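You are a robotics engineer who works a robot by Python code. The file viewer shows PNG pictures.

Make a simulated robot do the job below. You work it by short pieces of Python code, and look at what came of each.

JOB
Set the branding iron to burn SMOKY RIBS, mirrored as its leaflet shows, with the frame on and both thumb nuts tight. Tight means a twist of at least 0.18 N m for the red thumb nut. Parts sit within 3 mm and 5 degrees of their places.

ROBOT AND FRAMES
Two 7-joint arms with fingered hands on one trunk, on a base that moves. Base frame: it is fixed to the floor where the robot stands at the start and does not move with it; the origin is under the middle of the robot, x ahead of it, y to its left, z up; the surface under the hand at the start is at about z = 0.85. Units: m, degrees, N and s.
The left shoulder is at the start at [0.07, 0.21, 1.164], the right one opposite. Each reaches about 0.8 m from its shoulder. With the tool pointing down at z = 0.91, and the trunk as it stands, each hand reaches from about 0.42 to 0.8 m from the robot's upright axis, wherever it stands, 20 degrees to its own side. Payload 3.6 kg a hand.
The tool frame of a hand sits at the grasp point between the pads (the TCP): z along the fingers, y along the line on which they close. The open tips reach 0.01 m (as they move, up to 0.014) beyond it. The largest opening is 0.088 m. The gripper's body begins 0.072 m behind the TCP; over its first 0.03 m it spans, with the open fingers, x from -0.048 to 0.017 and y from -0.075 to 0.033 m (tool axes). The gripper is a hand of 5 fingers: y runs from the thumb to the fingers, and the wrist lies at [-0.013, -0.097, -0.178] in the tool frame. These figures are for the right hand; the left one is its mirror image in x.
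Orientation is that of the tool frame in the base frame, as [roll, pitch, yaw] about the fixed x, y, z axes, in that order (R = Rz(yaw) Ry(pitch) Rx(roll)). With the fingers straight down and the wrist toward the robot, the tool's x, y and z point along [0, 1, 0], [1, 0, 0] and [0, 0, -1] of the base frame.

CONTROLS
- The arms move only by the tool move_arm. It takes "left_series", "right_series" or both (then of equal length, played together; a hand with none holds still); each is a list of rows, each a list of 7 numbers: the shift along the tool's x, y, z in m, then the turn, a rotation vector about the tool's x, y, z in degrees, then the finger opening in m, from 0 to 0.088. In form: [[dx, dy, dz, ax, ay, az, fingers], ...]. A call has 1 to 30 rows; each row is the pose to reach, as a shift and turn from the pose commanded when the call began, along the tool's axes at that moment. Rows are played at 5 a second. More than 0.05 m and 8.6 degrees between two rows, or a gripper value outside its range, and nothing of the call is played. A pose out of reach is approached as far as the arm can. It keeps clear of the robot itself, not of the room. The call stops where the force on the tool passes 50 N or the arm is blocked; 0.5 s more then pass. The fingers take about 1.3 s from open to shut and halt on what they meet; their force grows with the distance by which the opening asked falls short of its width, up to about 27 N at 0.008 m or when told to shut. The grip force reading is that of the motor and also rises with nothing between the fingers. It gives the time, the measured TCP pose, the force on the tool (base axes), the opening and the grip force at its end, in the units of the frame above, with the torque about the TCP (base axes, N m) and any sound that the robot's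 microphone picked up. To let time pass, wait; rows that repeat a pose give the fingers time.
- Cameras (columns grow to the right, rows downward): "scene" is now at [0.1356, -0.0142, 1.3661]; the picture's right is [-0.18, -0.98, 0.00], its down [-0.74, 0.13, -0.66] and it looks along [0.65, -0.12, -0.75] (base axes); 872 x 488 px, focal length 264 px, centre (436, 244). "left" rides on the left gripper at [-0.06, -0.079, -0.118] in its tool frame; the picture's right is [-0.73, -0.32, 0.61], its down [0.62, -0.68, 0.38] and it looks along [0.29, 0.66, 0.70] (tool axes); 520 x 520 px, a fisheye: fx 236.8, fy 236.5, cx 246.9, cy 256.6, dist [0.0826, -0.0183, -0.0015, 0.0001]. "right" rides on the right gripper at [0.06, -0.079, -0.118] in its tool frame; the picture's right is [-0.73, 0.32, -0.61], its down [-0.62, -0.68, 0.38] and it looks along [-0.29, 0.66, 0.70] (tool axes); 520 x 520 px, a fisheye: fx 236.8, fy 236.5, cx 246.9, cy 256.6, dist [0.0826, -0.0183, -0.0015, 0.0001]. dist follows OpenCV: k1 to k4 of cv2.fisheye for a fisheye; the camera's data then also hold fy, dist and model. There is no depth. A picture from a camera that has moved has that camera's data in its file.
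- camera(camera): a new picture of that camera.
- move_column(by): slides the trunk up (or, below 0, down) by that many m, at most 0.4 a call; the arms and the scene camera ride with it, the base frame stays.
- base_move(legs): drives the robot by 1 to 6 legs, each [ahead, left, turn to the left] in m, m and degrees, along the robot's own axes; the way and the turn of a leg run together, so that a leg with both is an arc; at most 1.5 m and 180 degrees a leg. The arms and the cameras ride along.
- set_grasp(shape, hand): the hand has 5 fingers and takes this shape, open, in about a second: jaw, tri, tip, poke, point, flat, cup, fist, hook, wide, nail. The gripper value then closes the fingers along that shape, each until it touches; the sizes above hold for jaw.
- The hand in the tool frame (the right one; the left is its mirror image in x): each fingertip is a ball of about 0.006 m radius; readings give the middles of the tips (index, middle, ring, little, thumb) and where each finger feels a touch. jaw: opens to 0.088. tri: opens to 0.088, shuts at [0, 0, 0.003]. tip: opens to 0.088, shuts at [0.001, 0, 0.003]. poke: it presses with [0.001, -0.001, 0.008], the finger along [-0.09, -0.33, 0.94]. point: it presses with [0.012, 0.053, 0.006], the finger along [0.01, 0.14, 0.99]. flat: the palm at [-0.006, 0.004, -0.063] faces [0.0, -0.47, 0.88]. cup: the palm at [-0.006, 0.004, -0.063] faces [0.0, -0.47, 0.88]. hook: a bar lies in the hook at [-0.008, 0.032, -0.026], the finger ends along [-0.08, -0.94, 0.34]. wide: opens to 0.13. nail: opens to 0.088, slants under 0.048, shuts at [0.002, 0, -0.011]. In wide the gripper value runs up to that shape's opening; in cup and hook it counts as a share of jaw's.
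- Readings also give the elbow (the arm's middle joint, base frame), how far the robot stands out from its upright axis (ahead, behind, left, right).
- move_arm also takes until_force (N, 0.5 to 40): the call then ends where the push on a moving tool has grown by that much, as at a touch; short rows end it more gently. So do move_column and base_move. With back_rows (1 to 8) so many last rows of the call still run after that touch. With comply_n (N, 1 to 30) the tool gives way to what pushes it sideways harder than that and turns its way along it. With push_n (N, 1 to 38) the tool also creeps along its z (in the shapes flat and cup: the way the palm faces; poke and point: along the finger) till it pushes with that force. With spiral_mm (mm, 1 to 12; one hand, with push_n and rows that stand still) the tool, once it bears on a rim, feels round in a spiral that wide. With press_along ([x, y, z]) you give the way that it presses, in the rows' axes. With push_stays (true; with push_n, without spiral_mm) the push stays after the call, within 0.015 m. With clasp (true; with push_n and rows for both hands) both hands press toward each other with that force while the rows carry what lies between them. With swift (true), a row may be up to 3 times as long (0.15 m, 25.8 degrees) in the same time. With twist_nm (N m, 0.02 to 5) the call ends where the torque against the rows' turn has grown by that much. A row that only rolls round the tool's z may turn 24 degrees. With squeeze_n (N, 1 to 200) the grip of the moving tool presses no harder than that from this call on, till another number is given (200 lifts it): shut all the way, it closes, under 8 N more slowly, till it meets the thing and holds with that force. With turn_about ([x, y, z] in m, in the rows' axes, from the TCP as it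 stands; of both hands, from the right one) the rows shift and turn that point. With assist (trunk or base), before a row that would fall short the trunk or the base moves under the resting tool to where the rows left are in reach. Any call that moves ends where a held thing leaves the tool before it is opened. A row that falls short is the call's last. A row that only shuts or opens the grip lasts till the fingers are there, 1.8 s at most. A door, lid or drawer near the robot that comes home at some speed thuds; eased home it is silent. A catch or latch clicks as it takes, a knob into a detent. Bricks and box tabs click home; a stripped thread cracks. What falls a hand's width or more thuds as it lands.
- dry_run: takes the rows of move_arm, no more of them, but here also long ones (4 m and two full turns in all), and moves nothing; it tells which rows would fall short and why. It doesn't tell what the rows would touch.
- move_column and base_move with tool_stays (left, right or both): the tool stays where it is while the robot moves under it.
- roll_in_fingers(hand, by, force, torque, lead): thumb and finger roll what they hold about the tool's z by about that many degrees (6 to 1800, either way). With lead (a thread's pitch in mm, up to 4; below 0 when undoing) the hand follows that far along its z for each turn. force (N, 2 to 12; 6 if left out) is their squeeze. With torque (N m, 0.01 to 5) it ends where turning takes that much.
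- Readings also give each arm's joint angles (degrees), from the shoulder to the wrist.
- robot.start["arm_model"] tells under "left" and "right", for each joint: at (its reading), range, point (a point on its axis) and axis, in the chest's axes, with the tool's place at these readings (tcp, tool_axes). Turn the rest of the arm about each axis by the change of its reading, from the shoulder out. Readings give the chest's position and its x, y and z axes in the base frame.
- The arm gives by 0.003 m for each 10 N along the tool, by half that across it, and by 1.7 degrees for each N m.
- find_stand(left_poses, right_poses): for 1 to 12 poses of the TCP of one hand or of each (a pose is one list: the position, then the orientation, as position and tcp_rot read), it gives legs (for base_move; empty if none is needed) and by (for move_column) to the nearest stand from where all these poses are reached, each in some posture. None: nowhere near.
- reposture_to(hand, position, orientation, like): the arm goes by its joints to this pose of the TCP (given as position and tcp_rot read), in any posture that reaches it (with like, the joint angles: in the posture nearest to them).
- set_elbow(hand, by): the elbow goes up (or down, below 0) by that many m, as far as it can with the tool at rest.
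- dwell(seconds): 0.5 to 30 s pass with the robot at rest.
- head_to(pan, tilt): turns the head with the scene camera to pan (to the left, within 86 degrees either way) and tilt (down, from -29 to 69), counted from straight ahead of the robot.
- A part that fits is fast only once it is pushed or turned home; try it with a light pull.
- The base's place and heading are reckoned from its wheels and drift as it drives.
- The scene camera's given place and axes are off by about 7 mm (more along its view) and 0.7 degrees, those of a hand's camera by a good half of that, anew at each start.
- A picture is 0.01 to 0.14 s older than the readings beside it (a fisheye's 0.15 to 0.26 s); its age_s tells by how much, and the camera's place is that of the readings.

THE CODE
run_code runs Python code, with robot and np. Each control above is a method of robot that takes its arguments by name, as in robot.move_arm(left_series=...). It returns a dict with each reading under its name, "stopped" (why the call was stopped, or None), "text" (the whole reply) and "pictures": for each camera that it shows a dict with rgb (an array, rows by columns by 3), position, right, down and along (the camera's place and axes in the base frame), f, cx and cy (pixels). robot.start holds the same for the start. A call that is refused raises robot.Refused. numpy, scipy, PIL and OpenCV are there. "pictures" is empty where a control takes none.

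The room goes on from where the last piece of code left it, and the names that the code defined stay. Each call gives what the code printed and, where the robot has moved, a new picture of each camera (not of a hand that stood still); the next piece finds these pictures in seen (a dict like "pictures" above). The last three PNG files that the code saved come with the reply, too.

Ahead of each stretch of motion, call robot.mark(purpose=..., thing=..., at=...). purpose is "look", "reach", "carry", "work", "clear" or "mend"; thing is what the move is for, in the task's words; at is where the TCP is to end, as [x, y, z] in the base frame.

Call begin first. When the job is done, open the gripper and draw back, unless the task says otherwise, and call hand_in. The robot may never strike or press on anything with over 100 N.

Request:
begin()

```text
The code runs in /workdir/runs/start0.
time_s: 0.0
left_position: [0.4686, 0.2344, 1.1224]
left_tcp_rot: [180.0, 0.0, 90.1]
left_ft_force: [0.4, -0.3, 0.9]
left_moment: [0.0, -0.03, 0.01]
left_width: 0.0879
left_finger_force: 0.0
left_shape: jaw
left_fingertips: [[-0.005, 0.049, 0.0021], [0.0092, 0.0496, 0.0031], [0.023, 0.0501, -0.0006], [0.0354, 0.0479, -0.0165], [0.0003, -0.0496, 0.0007]]
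left_joint angles: [-21.7, 125.0, 37.6, 124.4, 90.5, -59.1, 61.1]
left_elbow: [0.1632, 0.4528, 1.3327]
right_position: [0.5584, -0.1054, 1.1314]
right_tcp_rot: [-179.9, 0.0, 89.9]
right_ft_force: [0.4, -0.1, -0.7]
right_moment: [0.04, 0.01, -0.02]
right_width: 0.0878
right_finger_force: 0.1
right_shape: jaw
right_fingertips: [[0.0045, 0.0494, 0.0016], [-0.009, 0.05, 0.0031], [-0.0225, 0.0499, 0.0], [-0.0359, 0.0485, -0.0161], [0.0001, -0.0502, 0.0007]]
right_joint angles: [126.0, 34.3, -110.2, 101.2, -95.1, 69.8, -112.1]
right_elbow: [0.2932, -0.3603, 1.3135]
trunk travel left (down, up): [-0.7, 0.24]
robot x, y, heading: [0.004, 0.0014, 0.1]
stands out: [0.622, 0.267, 0.529, 0.432]
chest position: [0.0026, 0.0, 1.1645]
chest axes: [[1.0, 0.0, -0.0026], [0.0, 1.0, -0.0005], [0.0026, 0.0005, 1.0]]
head pan, tilt: [-10.3, 48.9]
at 0 s; pictures: scene, right, left
```

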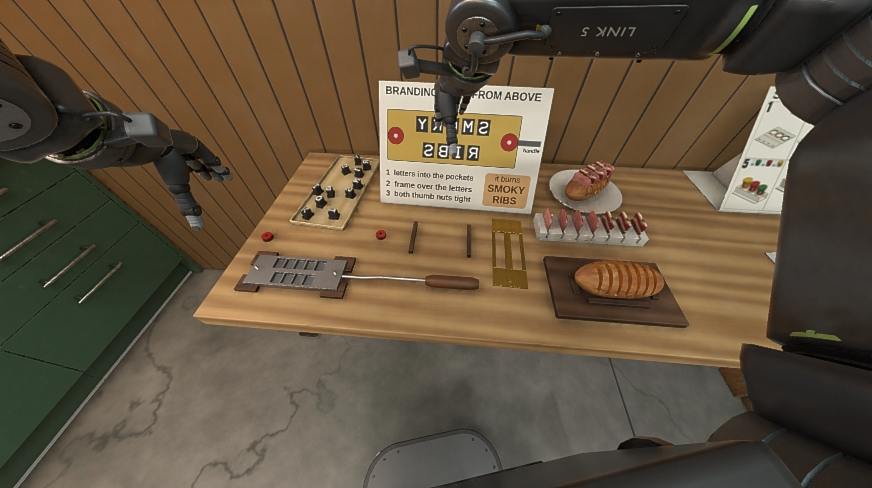

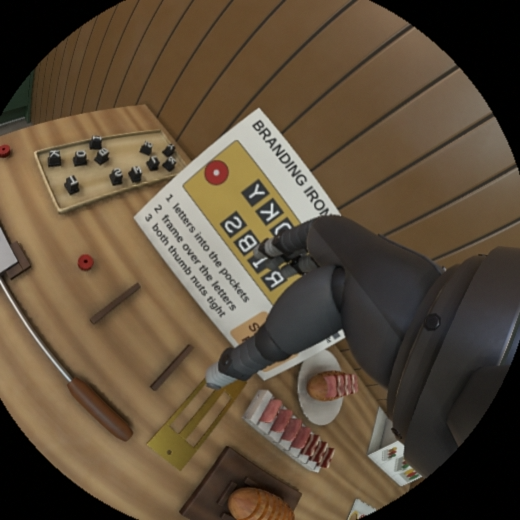

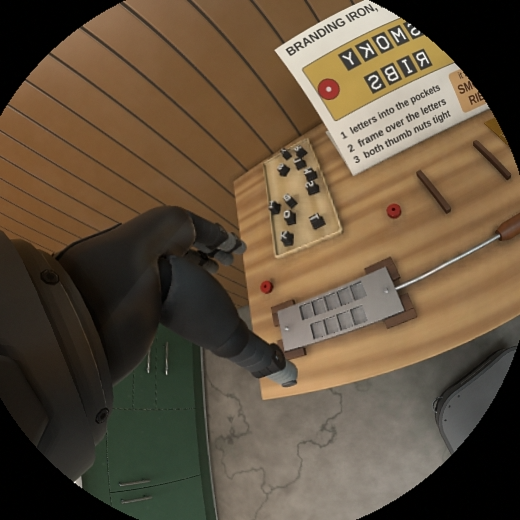

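```python
import numpy as np, cv2
from PIL import Image
print(robot.start.keys())
P=robot.start['pictures']
for k,v in P.items():
    print(k,{a:(b if a!='rgb' else b.shape) for a,b in v.items()})
print(robot.start['arm_model'])
def crop(pic,x0,y0,x1,y1,s,name):
    im=Image.fromarray(pic['rgb']).crop((x0,y0,x1,y1)).resize(((x1-x0)*s,(y1-y0)*s),Image.LANCZOS); im.save(name)
crop(P['scene'],220,70,560,320,4,'a.png')
crop(P['left'],230,0,520,400,3,'b.png')
crop(P['right'],0,100,350,480,3,'c.png')
```

```text
dict_keys(['stopped', 'text', 'time_s', 'left_position', 'left_tcp_rot', 'left_ft_force', 'left_moment', 'left_width', 'left_finger_force', 'left_shape', 'left_fingertips', 'left_joint angles', 'left_elbow', 'right_position', 'right_tcp_rot', 'right_ft_force', 'right_moment', 'right_width', 'right_finger_force', 'right_shape', 'right_fingertips', 'right_joint angles', 'right_elbow', 'trunk travel left (down, up)', 'robot x, y, heading', 'stands out', 'chest position', 'chest axes', 'head pan, tilt', 'pictures', 'arm_model'])
scene {'position': array([ 0.1356, -0.0142,  1.3661]), 'right': array([-1.783e-01, -9.840e-01,  9.000e-04]), 'down': array([-0.7428,  0.134 , -0.656 ]), 'along': array([ 0.6454, -0.1177, -0.7548]), 'f': 263.9, 'cx': 436.0, 'cy': 244.0, 'age_s': 0.035, 'rgb': (488, 872, 3)}
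right {'position': array([ 0.4791, -0.0465,  1.2486]), 'right': array([ 0.3251, -0.7252,  0.607 ]), 'down': array([-0.6812, -0.6248, -0.3815]), 'along': array([ 0.6559, -0.2895, -0.6971]), 'f': 236.8, 'cx': 246.9, 'cy': 256.6, 'fy': 236.5, 'dist': array([ 0.0826, -0.0183, -0.0015,  0.0001]), 'model': 'fisheye', 'age_s': 0.244, 'rgb': (520, 520, 3)}
left {'position': array([0.3897, 0.1762, 1.2405]), 'right': array([-0.3227, -0.7273, -0.6058]), 'down': array([-0.6821,  0.6224, -0.3839]), 'along': array([ 0.6563,  0.2893, -0.6969]), 'f': 236.8, 'cx': 246.9, 'cy': 256.6, 'fy': 236.5, 'dist': array([ 0.0826, -0.0183, -0.0015,  0.0001]), 'model': 'fisheye', 'age_s': 0.196, 'rgb': (520, 520, 3)}
{'left': {'at': [-21.74, 124.96, 37.63, 124.36, 90.54, -59.15, 61.14], 'range': [[-66.0, 170.0], [-23.0, 147.0], [-147.0, 147.0], [2.0, 144.0], [-164.0, 164.0], [-81.0, 81.0], [-172.0, 172.0]], 'point': [[0.067, 0.1418, 0.0004], [0.067, 0.2097, 0.0004], [0.0864, 0.2851, 0.0495], [0.1585, 0.4509, 0.169], [0.2384, 0.3948, 0.17], [0.3653, 0.2461, 0.1388], [0.3986, 0.2461, 0.095]], 'axis': [[0.0, -1.0, -0.0005], [0.9298, 0.0002, -0.368], [-0.2108, -0.8193, -0.5332], [0.3288, 0.4542, -0.828], [-0.641, 0.7512, 0.1575], [-0.6966, -0.4831, -0.5304], [-0.6054, -0.0008, 0.7959]], 'slides': [False, False, False, False, False, False, False], 'tcp': [0.463, 0.2336, -0.0386], 'tool_axes': [[-0.0009, 1.0, 0.0003], [1.0, 0.0009, 0.0045], [0.0045, 0.0003, -1.0]]}, 'right': {'at': [126.01, 34.33, -110.16, 101.17, -95.14, 69.83, -112.08], 'range': [[-66.0, 170.0], [-23.0, 147.0], [-147.0, 147.0], [2.0, 144.0], [-164.0, 164.0], [-81.0, 81.0], [-172.0, 172.0]], 'point': [[0.067, -0.1429, 0.0002], [0.067, -0.2109, 0.0002], [0.1284, -0.2628, 0.045], [0.2899, -0.3614, 0.1506], [0.3581, -0.2921, 0.1591], [0.4551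, -0.1198, 0.1471], [0.4884, -0.1198, 0.1033]], 'axis': [[0.0, -1.0, -0.0005], [0.59, 0.0004, -0.8074], [0.6667, -0.5643, 0.4869], [-0.3969, 0.2841, 0.8728], [0.4897, 0.8698, -0.0604], [-0.7377, 0.3763, -0.5606], [0.6052, 0.0004, -0.7961]], 'slides': [False, False, False, False, False, False, False], 'tcp': [0.5527, -0.1071, -0.0303], 'tool_axes': [[0.0001, 1.0, 0.0005], [1.0, -0.0001, 0.0042], [0.0042, 0.0005, -1.0]]}}
at 0 s; pictures: a.png, b.png, c.png
```

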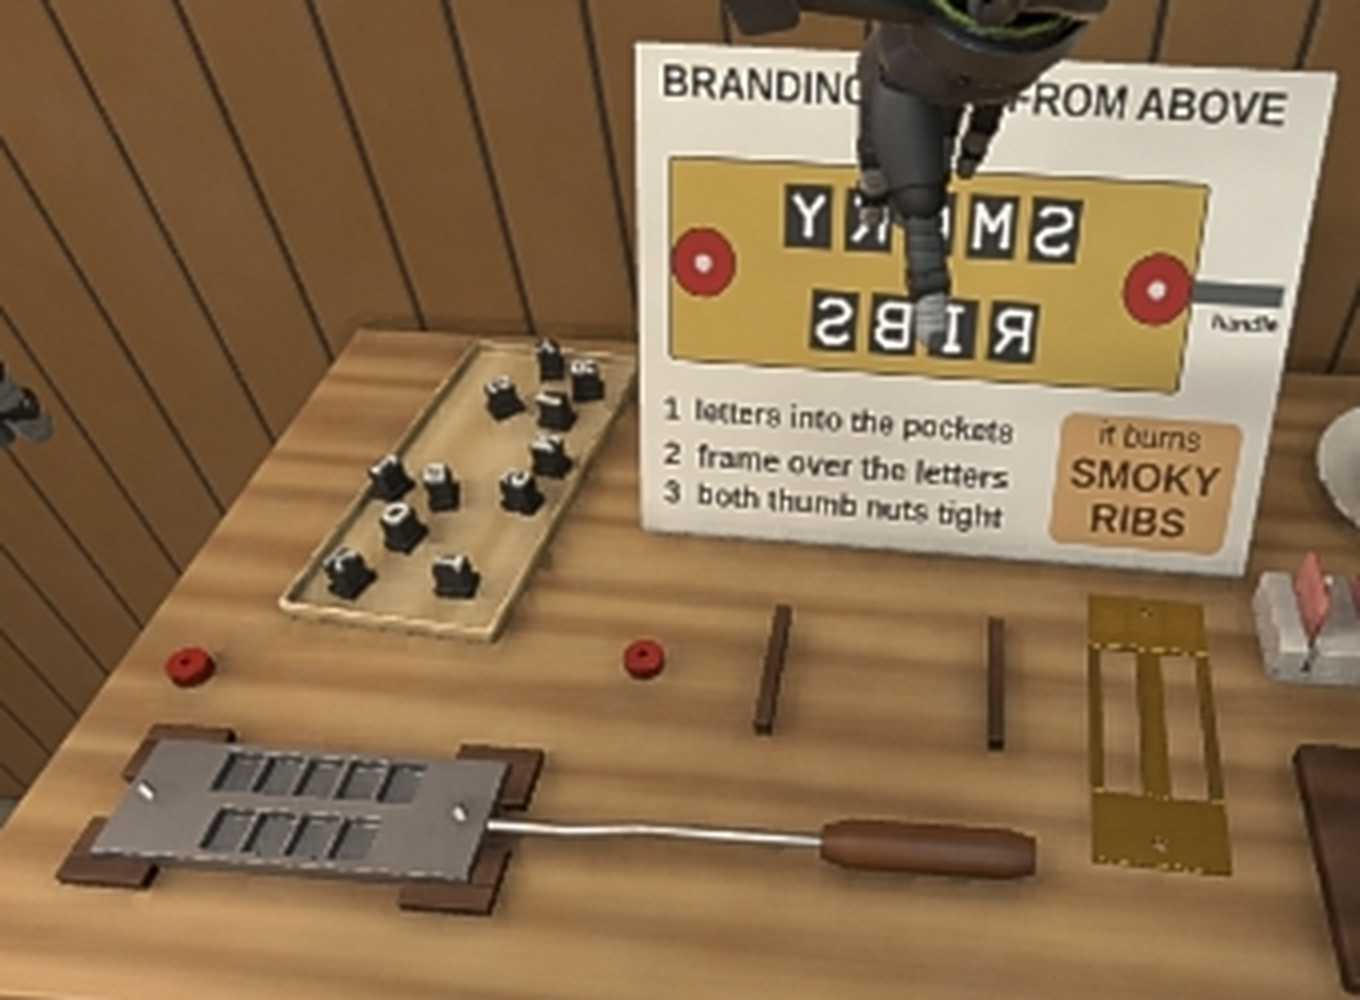

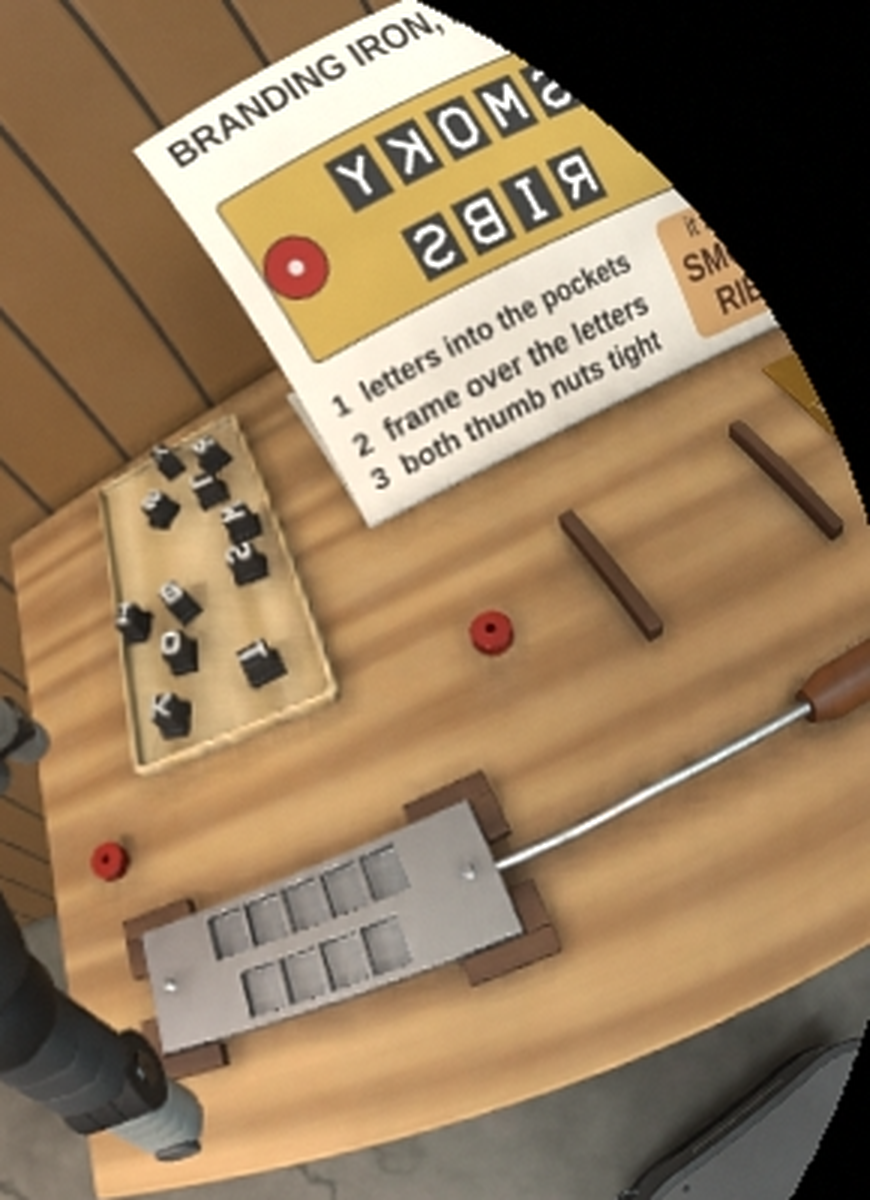

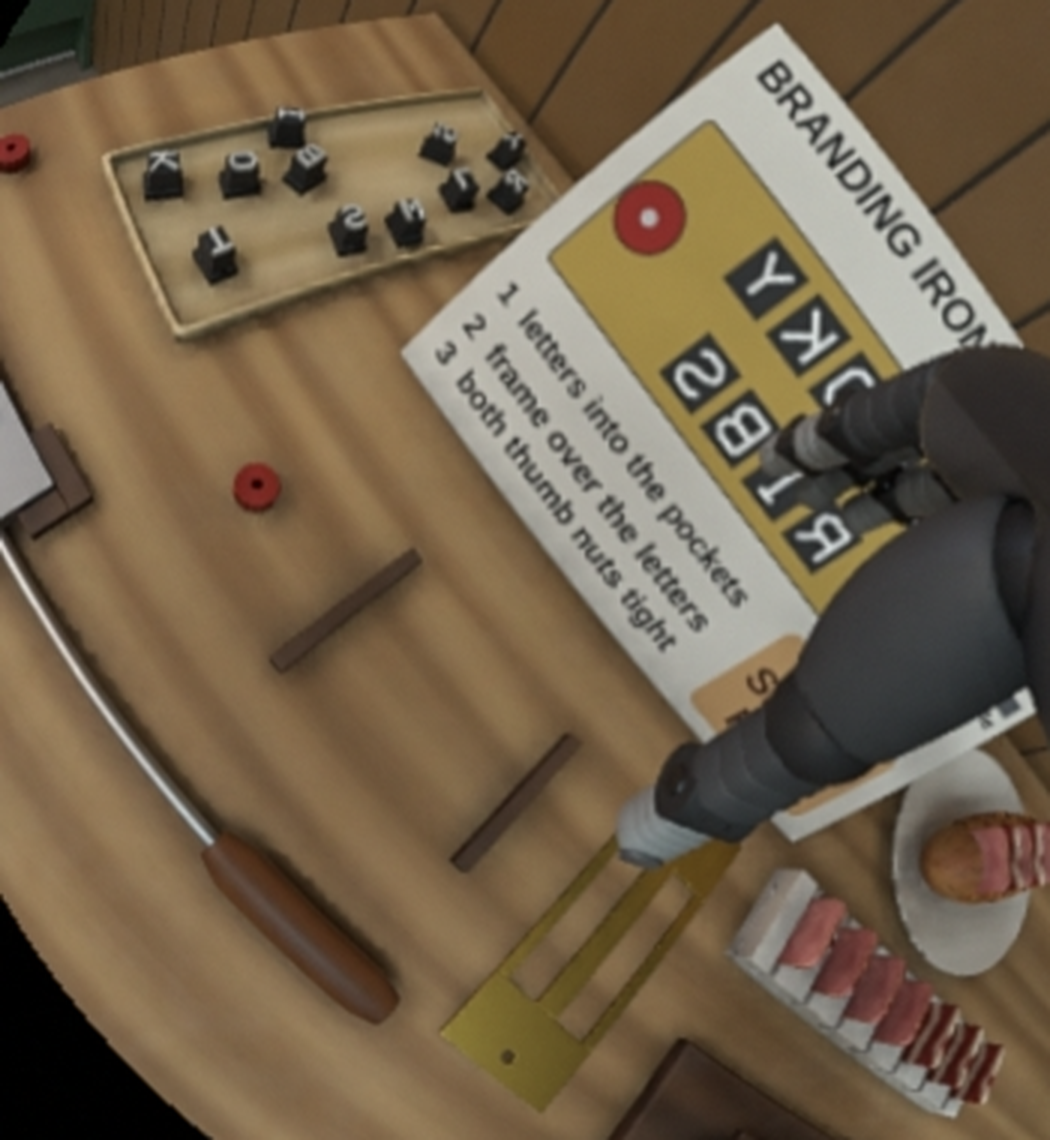

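```python
from scipy.spatial.transform import Rotation as Rot
from scipy.optimize import least_squares
def camR(p):
    M=np.array([p['right'],p['down'],p['along']],float).T
    u,s,vt=np.linalg.svd(M); return u@vt
def proj(p,X):
    X=np.asarray(X,float); c=(X-np.array(p['position']))@camR(p)
    if p.get('model')=='fisheye':
        r=np.hypot(c[...,0],c[...,1]); th=np.arctan2(r,c[...,2]); k=p['dist']
        td=th*(1+k[0]*th**2+k[1]*th**4+k[2]*th**6+k[3]*th**8); r=np.maximum(r,1e-12)
        return np.stack([p['cx']+p['f']*td*c[...,0]/r,p['cy']+p['fy']*td*c[...,1]/r],-1)
    return np.stack([p['cx']+p['f']*c[...,0]/c[...,2],p['cy']+p['f']*c[...,1]/c[...,2]],-1)
def ray(p,uv):
    u,v=uv
    if p.get('model')=='fisheye':
        a=(u-p['cx'])/p['f']; b=(v-p['cy'])/p['fy']; td=np.hypot(a,b); th=td; k=p['dist']
        for i in range(30): th=td/(1+k[0]*th**2+k[1]*th**4+k[2]*th**6+k[3]*th**8)
        c=np.array([np.sin(th)*a/td,np.sin(th)*b/td,np.cos(th)])
    else:
        c=np.array([(u-p['cx'])/p['f'],(v-p['cy'])/p['f'],1]); c/=np.linalg.norm(c)
    return camR(p)@c
def onz(p,uv,z):
    d=ray(p,uv); o=np.array(p['position']); return o+d*(z-o[2])/d[2]
def tri(obs):
    A=np.zeros((3,3)); b=np.zeros(3)
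    for p,uv in obs:
        d=ray(p,uv); M=np.eye(3)-np.outer(d,d); A+=M; b+=M@np.array(p['position'])
    X=np.linalg.solve(A,b)
    return X,[np.round(proj(p,X)-np.array(uv),1) for p,uv in obs]
def ortho(p,x0,x1,y0,y1,z,res=0.0005,grid=0.02,name=None,gain=1.0):
    xs=np.arange(x1,x0,-res); ys=np.arange(y1,y0,-res)
    X,Y=np.meshgrid(xs,ys,indexing='ij'); W=np.stack([X,Y,np.full_like(X,z)],-1)
    uv=proj(p,W).astype(np.float32)
    im=cv2.remap(p['rgb'],uv[...,0],uv[...,1],cv2.INTER_CUBIC)
    im=np.clip(im*gain,0,255).astype(np.uint8).copy()
    if grid:
        for gx in np.arange(np.ceil(x0/grid)*grid,x1,grid):
            r=int(round((x1-gx)/res)); cv2.line(im,(0,r),(12,r),(0,255,255),1); cv2.putText(im,'%.3f'%gx,(14,r+4),0,0.4,(0,255,255),1)
            for gy in np.arange(np.ceil(y0/grid)*grid,y1,grid):
                c=int(round((y1-gy)/res)); cv2.drawMarker(im,(c,r),(0,255,255),cv2.MARKER_CROSS,5,1)
        for gy in np.arange(np.ceil(y0/grid)*grid,y1,grid):
            c=int(round((y1-gy)/res)); cv2.putText(im,'%.3f'%gy,(c-18,12),0,0.36,(0,255,255),1)
    if name: Image.fromarray(im).save(name)
    return im
P0=P
S,Lc,Rc=P['scene'],P['left'],P['right']
def s2(x,y): return (220+x/4-0.5,70+y/4-0.5)
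def l2(x,y): return (230+x/3-0.5,y/3-0.5)
def r2(x,y): return (x/3-0.5,100+y/3-0.5)
print('nutA',tri([(S,s2(643,654)),(Lc,l2(490,628)),(Rc,r2(256,485))]))
print('nutB',tri([(S,s2(188,661)),(Lc,l2(106,859)),(Rc,r2(10,152))]))
print('leaflet',tri([(S,s2(644,528)),(Lc,l2(371,526)),(Rc,r2(402,353))]))
print('leaflet top',tri([(S,s2(636,44)),(Lc,l2(135,150)),(Rc,r2(777,23))]))
print('tray',tri([(S,s2(493,638)),(Lc,l2(336,695)),(Rc,r2(180,336))]))
print('table corner',tri([(S,s2(360,331)),(Lc,l2(12,543)),(Rc,r2(436,14))]))
print('stud',tri([(S,s2(458,811)),(Lc,l2(470,873))]))
print('stud',tri([(S,s2(141,788)),(Lc,l2(170,986))]))
print('framehole',tri([(S,s2(1160,846)),(Rc,r2(507,1057))]))
ortho(S,0.36,0.84,-0.3,0.42,0.85,0.0005,0.04,'a.png')
ortho(Lc,0.36,0.84,-0.3,0.42,0.85,0.0005,0.04,'b.png')
ortho(Rc,0.36,0.84,-0.3,0.42,0.85,0.0005,0.04,'c.png');
```

```text
nutA (array([0.60486212, 0.04260925, 0.87496046]), [array([0.3, 3.6]), array([ 0.5, -4.8]), array([-1.5, -3.8])])
nutB (array([0.64627048, 0.31684708, 0.87611805]), [array([2.8, 3.8]), array([ 0.2, -2.6]), array([-1.3, -5.5])])
leaflet (array([0.72869873, 0.03707147, 0.87123842]), [array([0.4, 4.1]), array([-0.2, -4.7]), array([-0.9, -3.4])])
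leaflet top (array([ 0.88304173, -0.00657793,  1.11984574]), [array([1.7, 8.2]), array([-3.2, -3.3]), array([ 3.2, -4.2])])
tray (array([0.64128297, 0.13654251, 0.86966562]), [array([1. , 3.5]), array([-0. , -4.1]), array([-1.6, -3.8])])
table corner (array([1.02593172, 0.26166045, 0.87229166]), [array([2.3, 5.1]), array([-1.2, -2.6]), array([ 0.3, -3.9])])
stud (array([0.49469976, 0.14718684, 0.89426247]), [array([-1.6,  1.6]), array([ 0.6, -3.2])])
stud (array([0.52734538, 0.30301287, 0.91472692]), [array([-0.2,  0.1]), array([ 0.1, -0.2])])
framehole (array([ 0.42362059, -0.22987674,  0.86851824]), [array([-1.4,  0.6]), array([2. , 0.8])])
at 0 s; pictures: a.png, b.png, c.png
```

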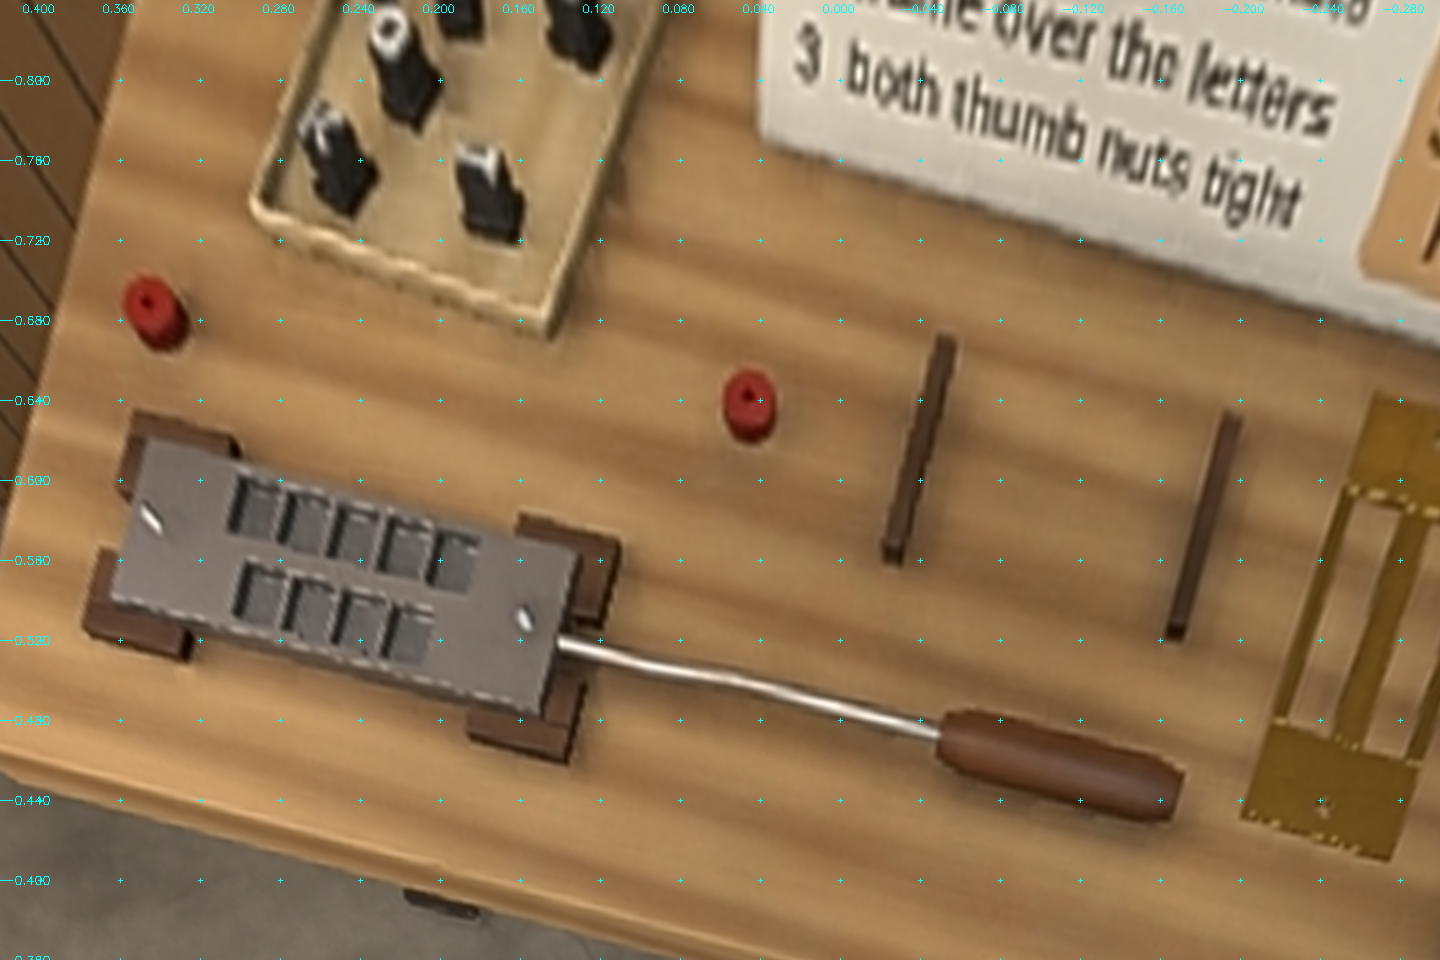

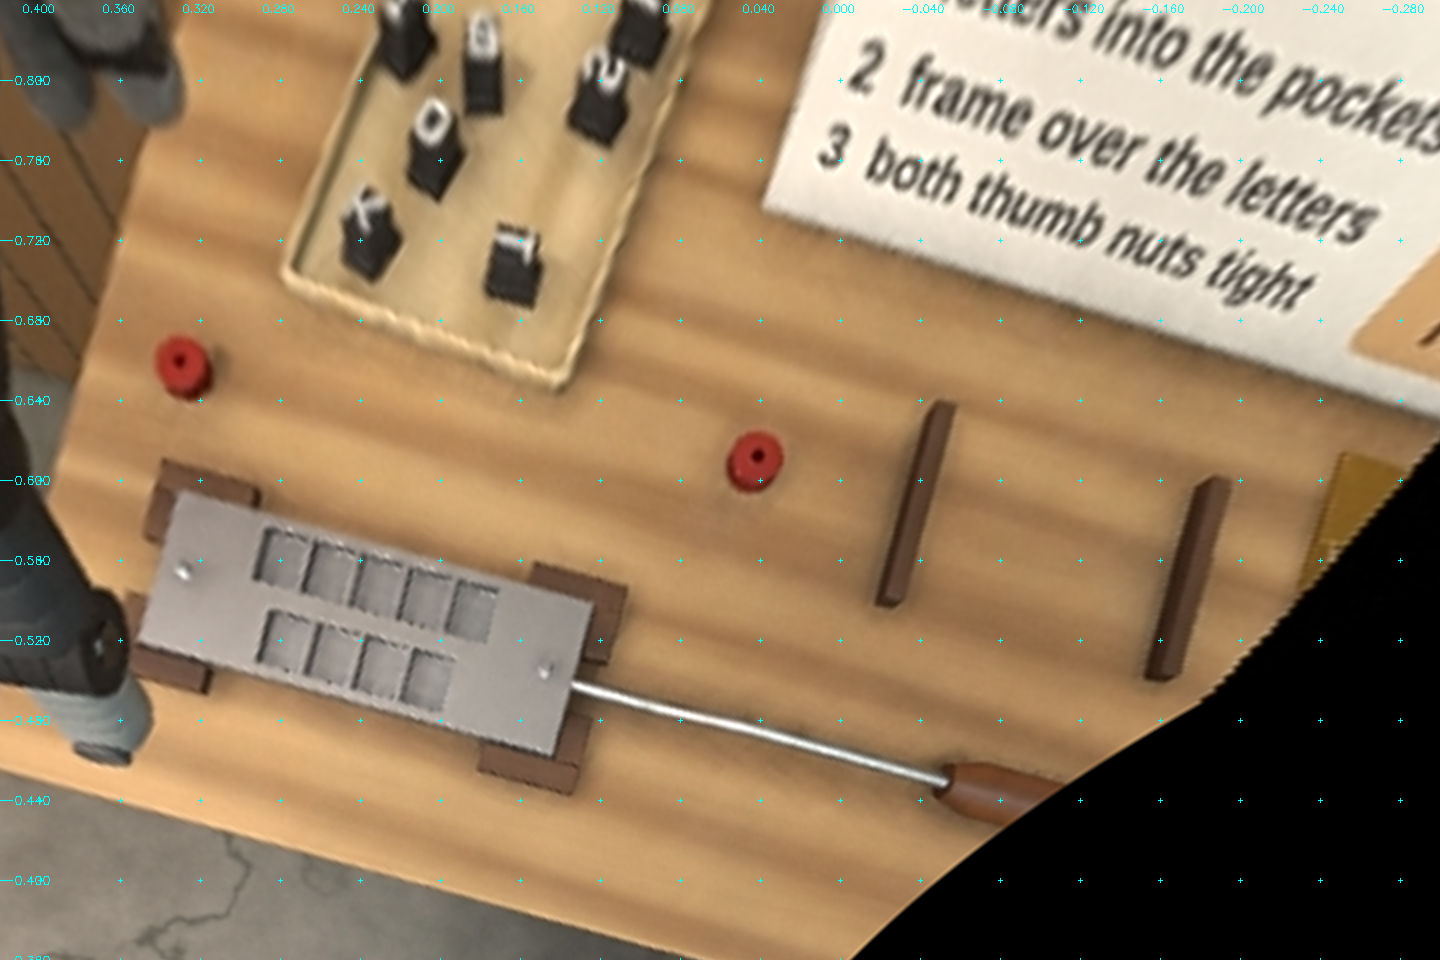

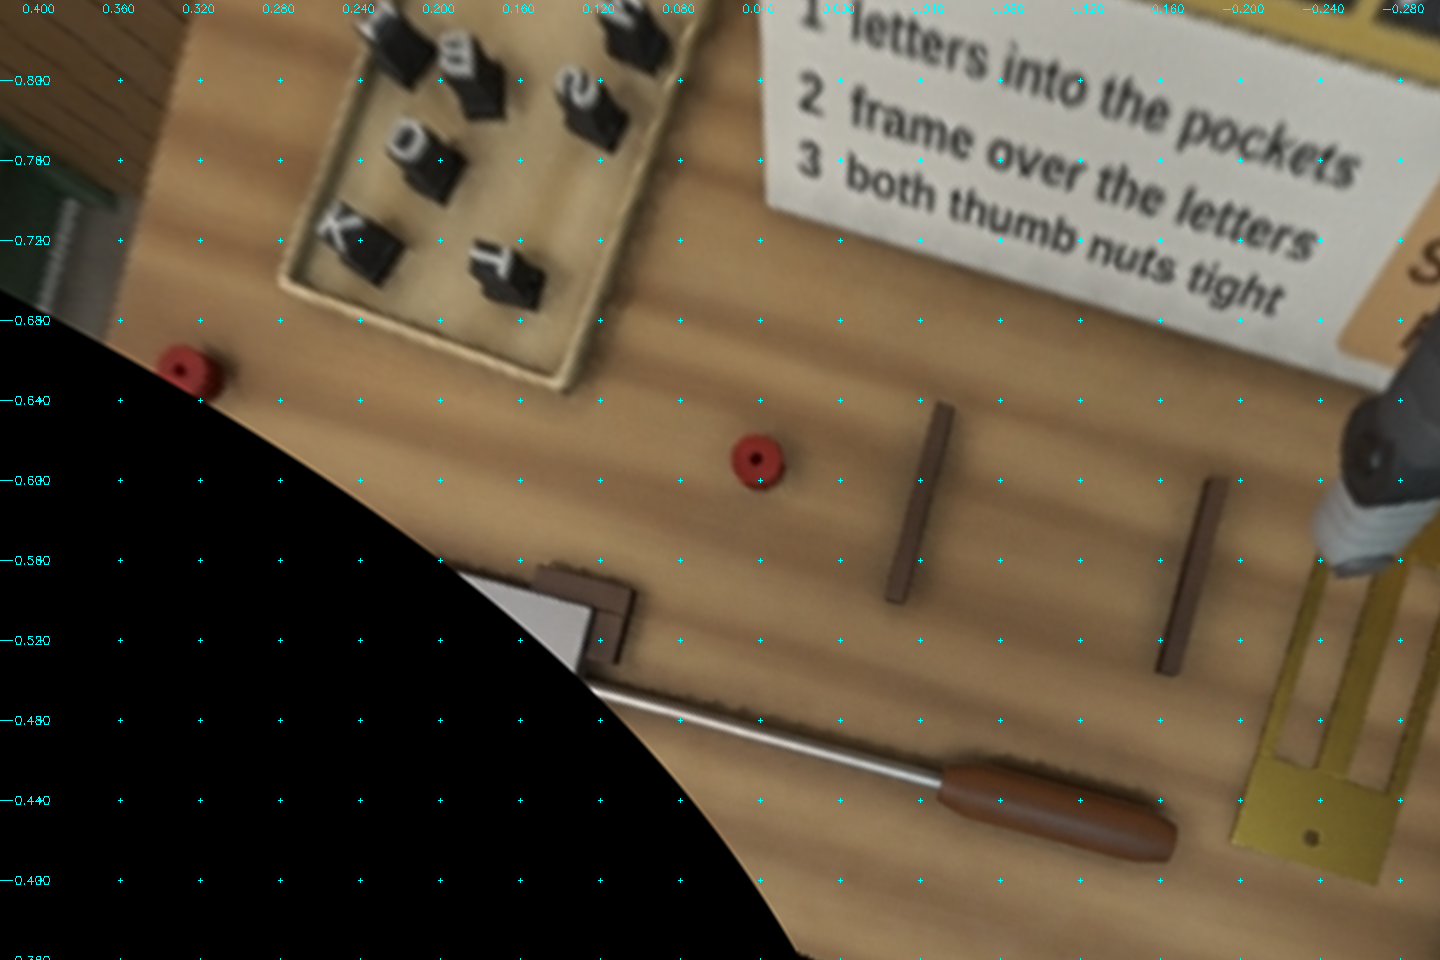

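```python
print('base front',onz(S,(468,430),0.25),onz(S,(468,430),0.3),onz(S,(468,430),0.15), onz(S,(363,485),0.25),onz(S,(500,465),0.25))
print('base front tri',tri([(S,(468,432)),(Lc,(500,349))]))
print('dark thing',onz(S,(309,334),0.0))
print('table corners',onz(S,(194,316),0.86),onz(S,(740,362),0.86),onz(Lc,(262,398),0.85),onz(Lc,(519,316),0.85))
print('leg',onz(S,(750,410),0.0),onz(S,(725,370),0.0))
print('cabinet',onz(S,(200,270),0.0),onz(S,(20,485),0.0))
crop(S,0,244,872,488,2,'a.png')
ortho(Lc,0.66,1.02,-0.02,0.30,0.88,0.0004,0.02,'b.png')
ortho(Rc,0.66,1.02,-0.02,0.30,0.88,0.0004,0.02,'c.png',gain=1.3);
print(tri([(Lc,l2(490,628)),(Rc,r2(256,485))]))
print(tri([(Lc,l2(371,526)),(Rc,r2(402,353))]))
print(tri([(Lc,l2(172,705)),(Rc,r2(162,162))]))
print(tri([(Lc,l2(171,643)),(Rc,r2(243,160))]))
```

```text
base front [ 0.2275085  -0.14491709  0.25      ] [ 0.2233911  -0.13906111  0.3       ] [ 0.23574329 -0.15662904  0.15      ] [0.14908717 0.21402603 0.25      ] [ 0.1185525  -0.22312484  0.25      ]
base front tri (array([ 0.22220488, -0.14441915,  0.15191952]), [array([-2.2,  3. ]), array([ 1. , -3.2])])
dark thing [0.80245303 0.54618809 0.        ]
table corners [0.46388568 0.43050646 0.86      ] [ 0.18771716 -0.59000787  0.86      ] [0.46182377 0.43140057 0.85      ] [0.34201515 0.01318645 0.85      ]
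leg [ 0.09573115 -1.42462713  0.        ] [ 0.25779671 -1.46260557  0.        ]
cabinet [1.35417568 1.27739587 0.        ] [0.38570837 1.55400547 0.        ]
(array([0.60988559, 0.0420944 , 0.85301359]), [array([0.5, 0.2]), array([ 0.2, -0.6])])
(array([0.74012609, 0.03638971, 0.84684163]), [array([0., 0.]), array([ 0., -0.])])
(array([0.70561875, 0.22711593, 0.87989659]), [array([-0.5, -0.3]), array([-0.3,  0.7])])
(array([0.75385762, 0.20182097, 0.87409013]), [array([0.3, 0.2]), array([ 0.1, -0.3])])
at 0 s; pictures: a.png, b.png, c.png
```

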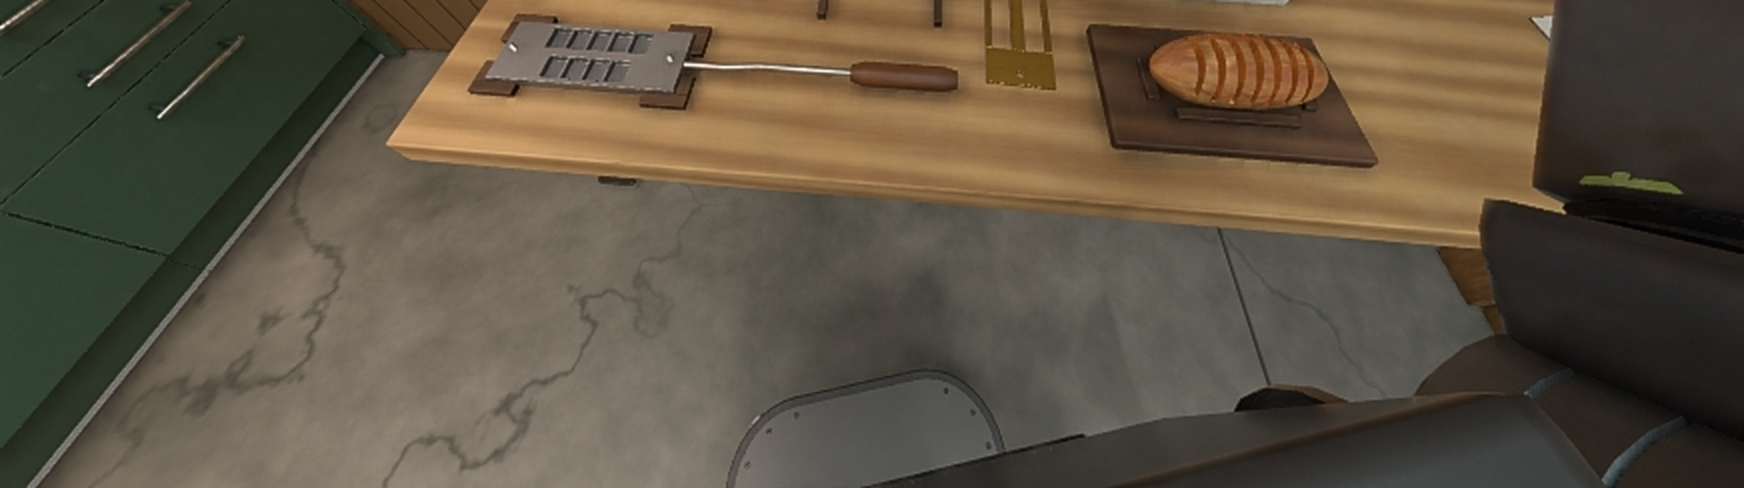

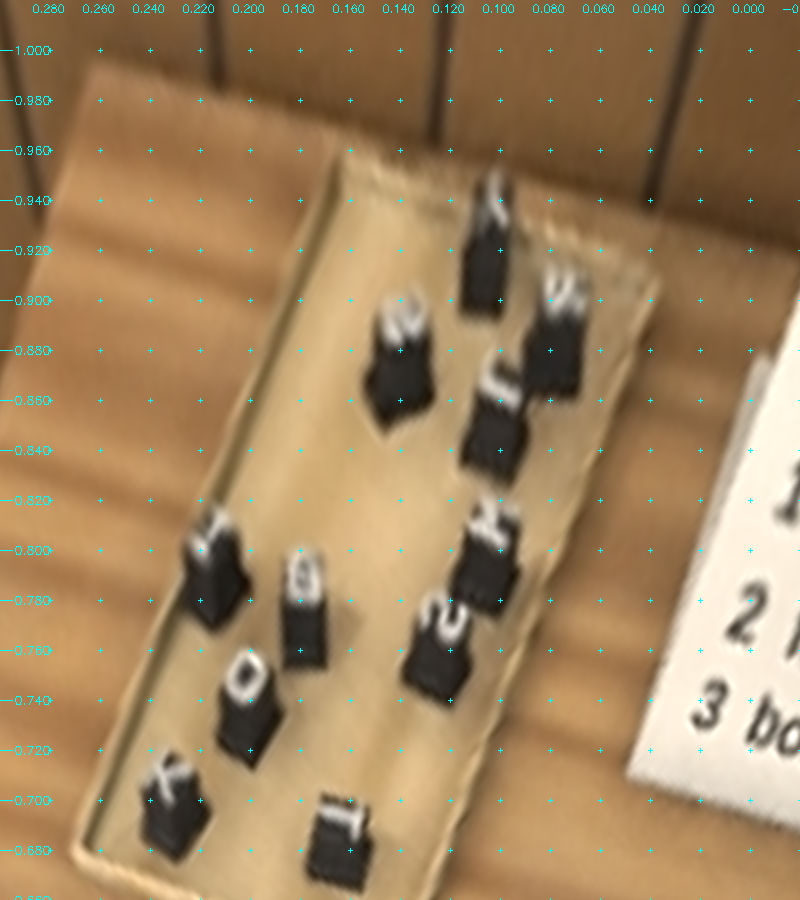

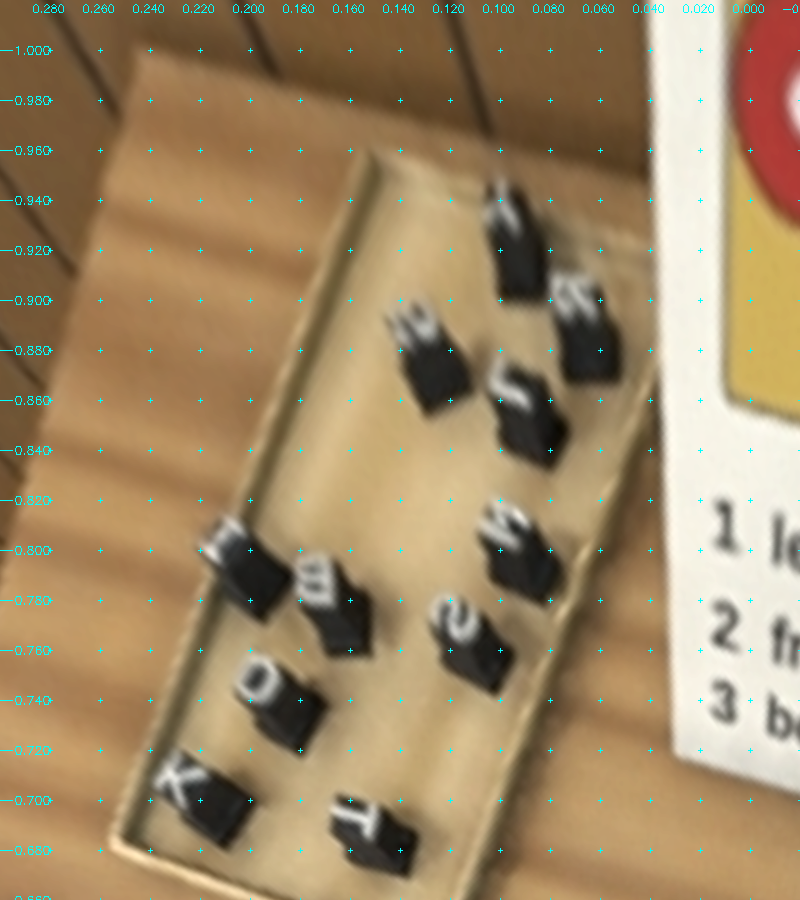

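```python
AM=robot.start['arm_model']
def rod(a,t):
    K=np.array([[0,-a[2],a[1]],[a[2],0,-a[0]],[-a[1],a[0],0]]); return np.eye(3)+np.sin(t)*K+(1-np.cos(t))*K@K
MOD={}
for h in AM:
    m=AM[h]; ax=np.array(m['axis']); ax/=np.linalg.norm(ax,axis=1)[:,None]
    T=np.array(m['tool_axes']).T; u,s,vt=np.linalg.svd(T)
    MOD[h]=dict(at=np.radians(m['at']),rng=np.radians(m['range']),pt=np.array(m['point']),ax=ax,tcp=np.array(m['tcp']),T=u@vt)
def fk(h,q):
    m=MOD[h]; R=np.eye(3); t=np.zeros(3); pts=[];axs=[]
    for i in range(7):
        pts.append(R@m['pt'][i]+t); axs.append(R@m['ax'][i])
        Ri=rod(m['ax'][i],q[i]-m['at'][i]); ti=m['pt'][i]-Ri@m['pt'][i]
        t=R@ti+t; R=R@Ri
    return R@m['tcp']+t,R@m['T'],np.array(pts),np.array(axs)
def ik(h,p,Rt,q0,it=80,margin=3):
    m=MOD[h]; lo=m['rng'][:,0]+np.radians(margin); hi=m['rng'][:,1]-np.radians(margin); q=np.clip(np.array(q0,float),lo,hi)
    for k in range(it):
        x,R,pts,axs=fk(h,q)
        e=np.r_[p-x,0.3*Rot.from_matrix(Rt@R.T).as_rotvec()]
        if np.linalg.norm(e)<3e-4: return q,True
        J=np.vstack([np.cross(axs,x-pts).T,0.3*axs.T])
        free=np.ones(7,bool)
        for _ in range(3):
            Jf=J*free; dq=Jf.T@np.linalg.solve(Jf@Jf.T+2e-4*np.eye(6),e)
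            bad=((q>=hi-1e-6)&(dq>0))|((q<=lo+1e-6)&(dq<0))
            if not bad.any(): break
            free&=~bad
        n=np.abs(dq).max()
        if n>0.3: dq*=0.3/n
        q=np.clip(q+dq,lo,hi)
    return q,False
def Rdown(psi):  # psi: heading of tool y in the base frame
    return Rot.from_euler('xyz',[180,0,90+psi],degrees=True).as_matrix()
for h in MOD:
    x,R,pts,axs=fk(h,MOD[h]['at']); print(h,np.linalg.norm(np.diff(pts,axis=0),axis=1).round(3), (R.T@(pts-x).T).T.round(3)[-2:], (R.T@axs[-1]).round(3))
rng=np.random.default_rng(0)
def yawset(h,p,step=15,tries=6):
    out=''
    qs=[MOD[h]['at']]
    for psi in range(-180,180,step):
        ok=False
        for q0 in qs[-1:]+[MOD[h]['at']]+[rng.uniform(*MOD[h]['rng'].T) for _ in range(tries)]:
            q,ok=ik(h,np.array(p),Rdown(psi),q0,it=40)
            if ok: qs.append(q); break
        out+='#' if ok else '.'
        if psi==-15: out+='|'
    return out
import time; t=time.time()
for dz in [-0.29,-0.40]:
  for x in [0.3,0.36,0.45,0.6,0.75]:
    print(dz,x,[ (y,yawset('left',[x,y,dz],tries=3)) for y in [0.0,0.2,0.35]])
print(time.time()-t)
```

```text
left [0.068 0.092 0.217 0.098 0.198 0.055] [[ 0.013 -0.097 -0.178]
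 [ 0.013 -0.064 -0.134]] [-0.    -0.602 -0.799]
right [0.068 0.092 0.217 0.098 0.198 0.055] [[-0.013 -0.097 -0.178]
 [-0.013 -0.064 -0.134]] [0.    0.602 0.799]
-0.29 0.3 [(0.0, '.....####...|##...#######'), (0.2, '.#######....|............'), (0.35, '###########.|.......#####')]
-0.29 0.36 [(0.0, '.###########|############'), (0.2, '##########..|.........###'), (0.35, '############|##.####.####')]
-0.29 0.45 [(0.0, '.###########|#######.....'), (0.2, '.###########|#######.....'), (0.35, '....########|########...#')]
-0.29 0.6 [(0.0, '......######|#####.......'), (0.2, '.....#######|######......'), (0.35, '.......#####|######..#...')]
-0.29 0.75 [(0.0, '............|............'), (0.2, '............|##..........'), (0.35, '............|............')]
-0.4 0.3 [(0.0, '.###########|##....######'), (0.2, '.###########|####...#####'), (0.35, '############|#####......#')]
-0.4 0.36 [(0.0, '##########.#|############'), (0.2, '.###########|####......##'), (0.35, '############|#####.....##')]
-0.4 0.45 [(0.0, '.######.####|#######.....'), (0.2, '.###########|######.#####'), (0.35, '#..#########|############')]
-0.4 0.6 [(0.0, '......###.##|#####.......'), (0.2, '......######|########....'), (0.35, '........####|########....')]
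-0.4 0.75 [(0.0, '............|............'), (0.2, '............|............'), (0.35, '............|............')]
76.73486018180847
at 0 s; pictures: none, as the robot has not moved
```

```python
def snap(cam,n=1):
    ims=[]
    for i in range(n):
        r=robot.camera(camera=cam); p=r['pictures'][cam]; ims.append(p['rgb'].astype(np.float32))
    p=dict(p); p['rgb']=np.clip(np.mean(ims,0)+0.5,0,255).astype(np.uint8); return p
L0=snap('left',5); R0=snap('right',5); S0=snap('scene',5)
def sharp(p,a=1.5,s=1.0):
    q=dict(p); f=p['rgb'].astype(np.float32); q['rgb']=np.clip(f+a*(f-cv2.GaussianBlur(f,(0,0),s)),0,255).astype(np.uint8); return q
guess={'K':(0.706,0.227),'O':(0.748,0.201),'I':(0.805,0.213),'B':(0.79,0.178),'S1':(0.773,0.122),'M':(0.81,0.102),'S2':(0.892,0.138),'R':(0.903,0.075),'Y':(0.938,0.102),'L':(0.865,0.1),'T':(0.693,0.163)}
rows=[]
for pic,dy in ((sharp(L0),0),(sharp(R0),-0.004)):
    t=[]
    for k,(x,y) in guess.items():
        im=ortho(pic,x-0.02,x+0.02,y+dy-0.02,y+dy+0.02,0.88,0.0002,None)[:200,:200].copy(); cv2.putText(im,k,(2,14),0,0.5,(0,255,255),1); t.append(im)
    t.append(np.zeros_like(im))
    rows.append(t)
Image.fromarray(np.vstack([np.hstack(rows[0][:6]),np.hstack(rows[1][:6]),np.hstack(rows[0][6:]),np.hstack(rows[1][6:])])).save('a.png')
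crop(sharp(R0),30,120,190,210,8,'b.png')
crop(sharp(L0),250,135,350,260,8,'c.png')
```

```text
at 0 s; pictures: a.png, b.png, c.png
```

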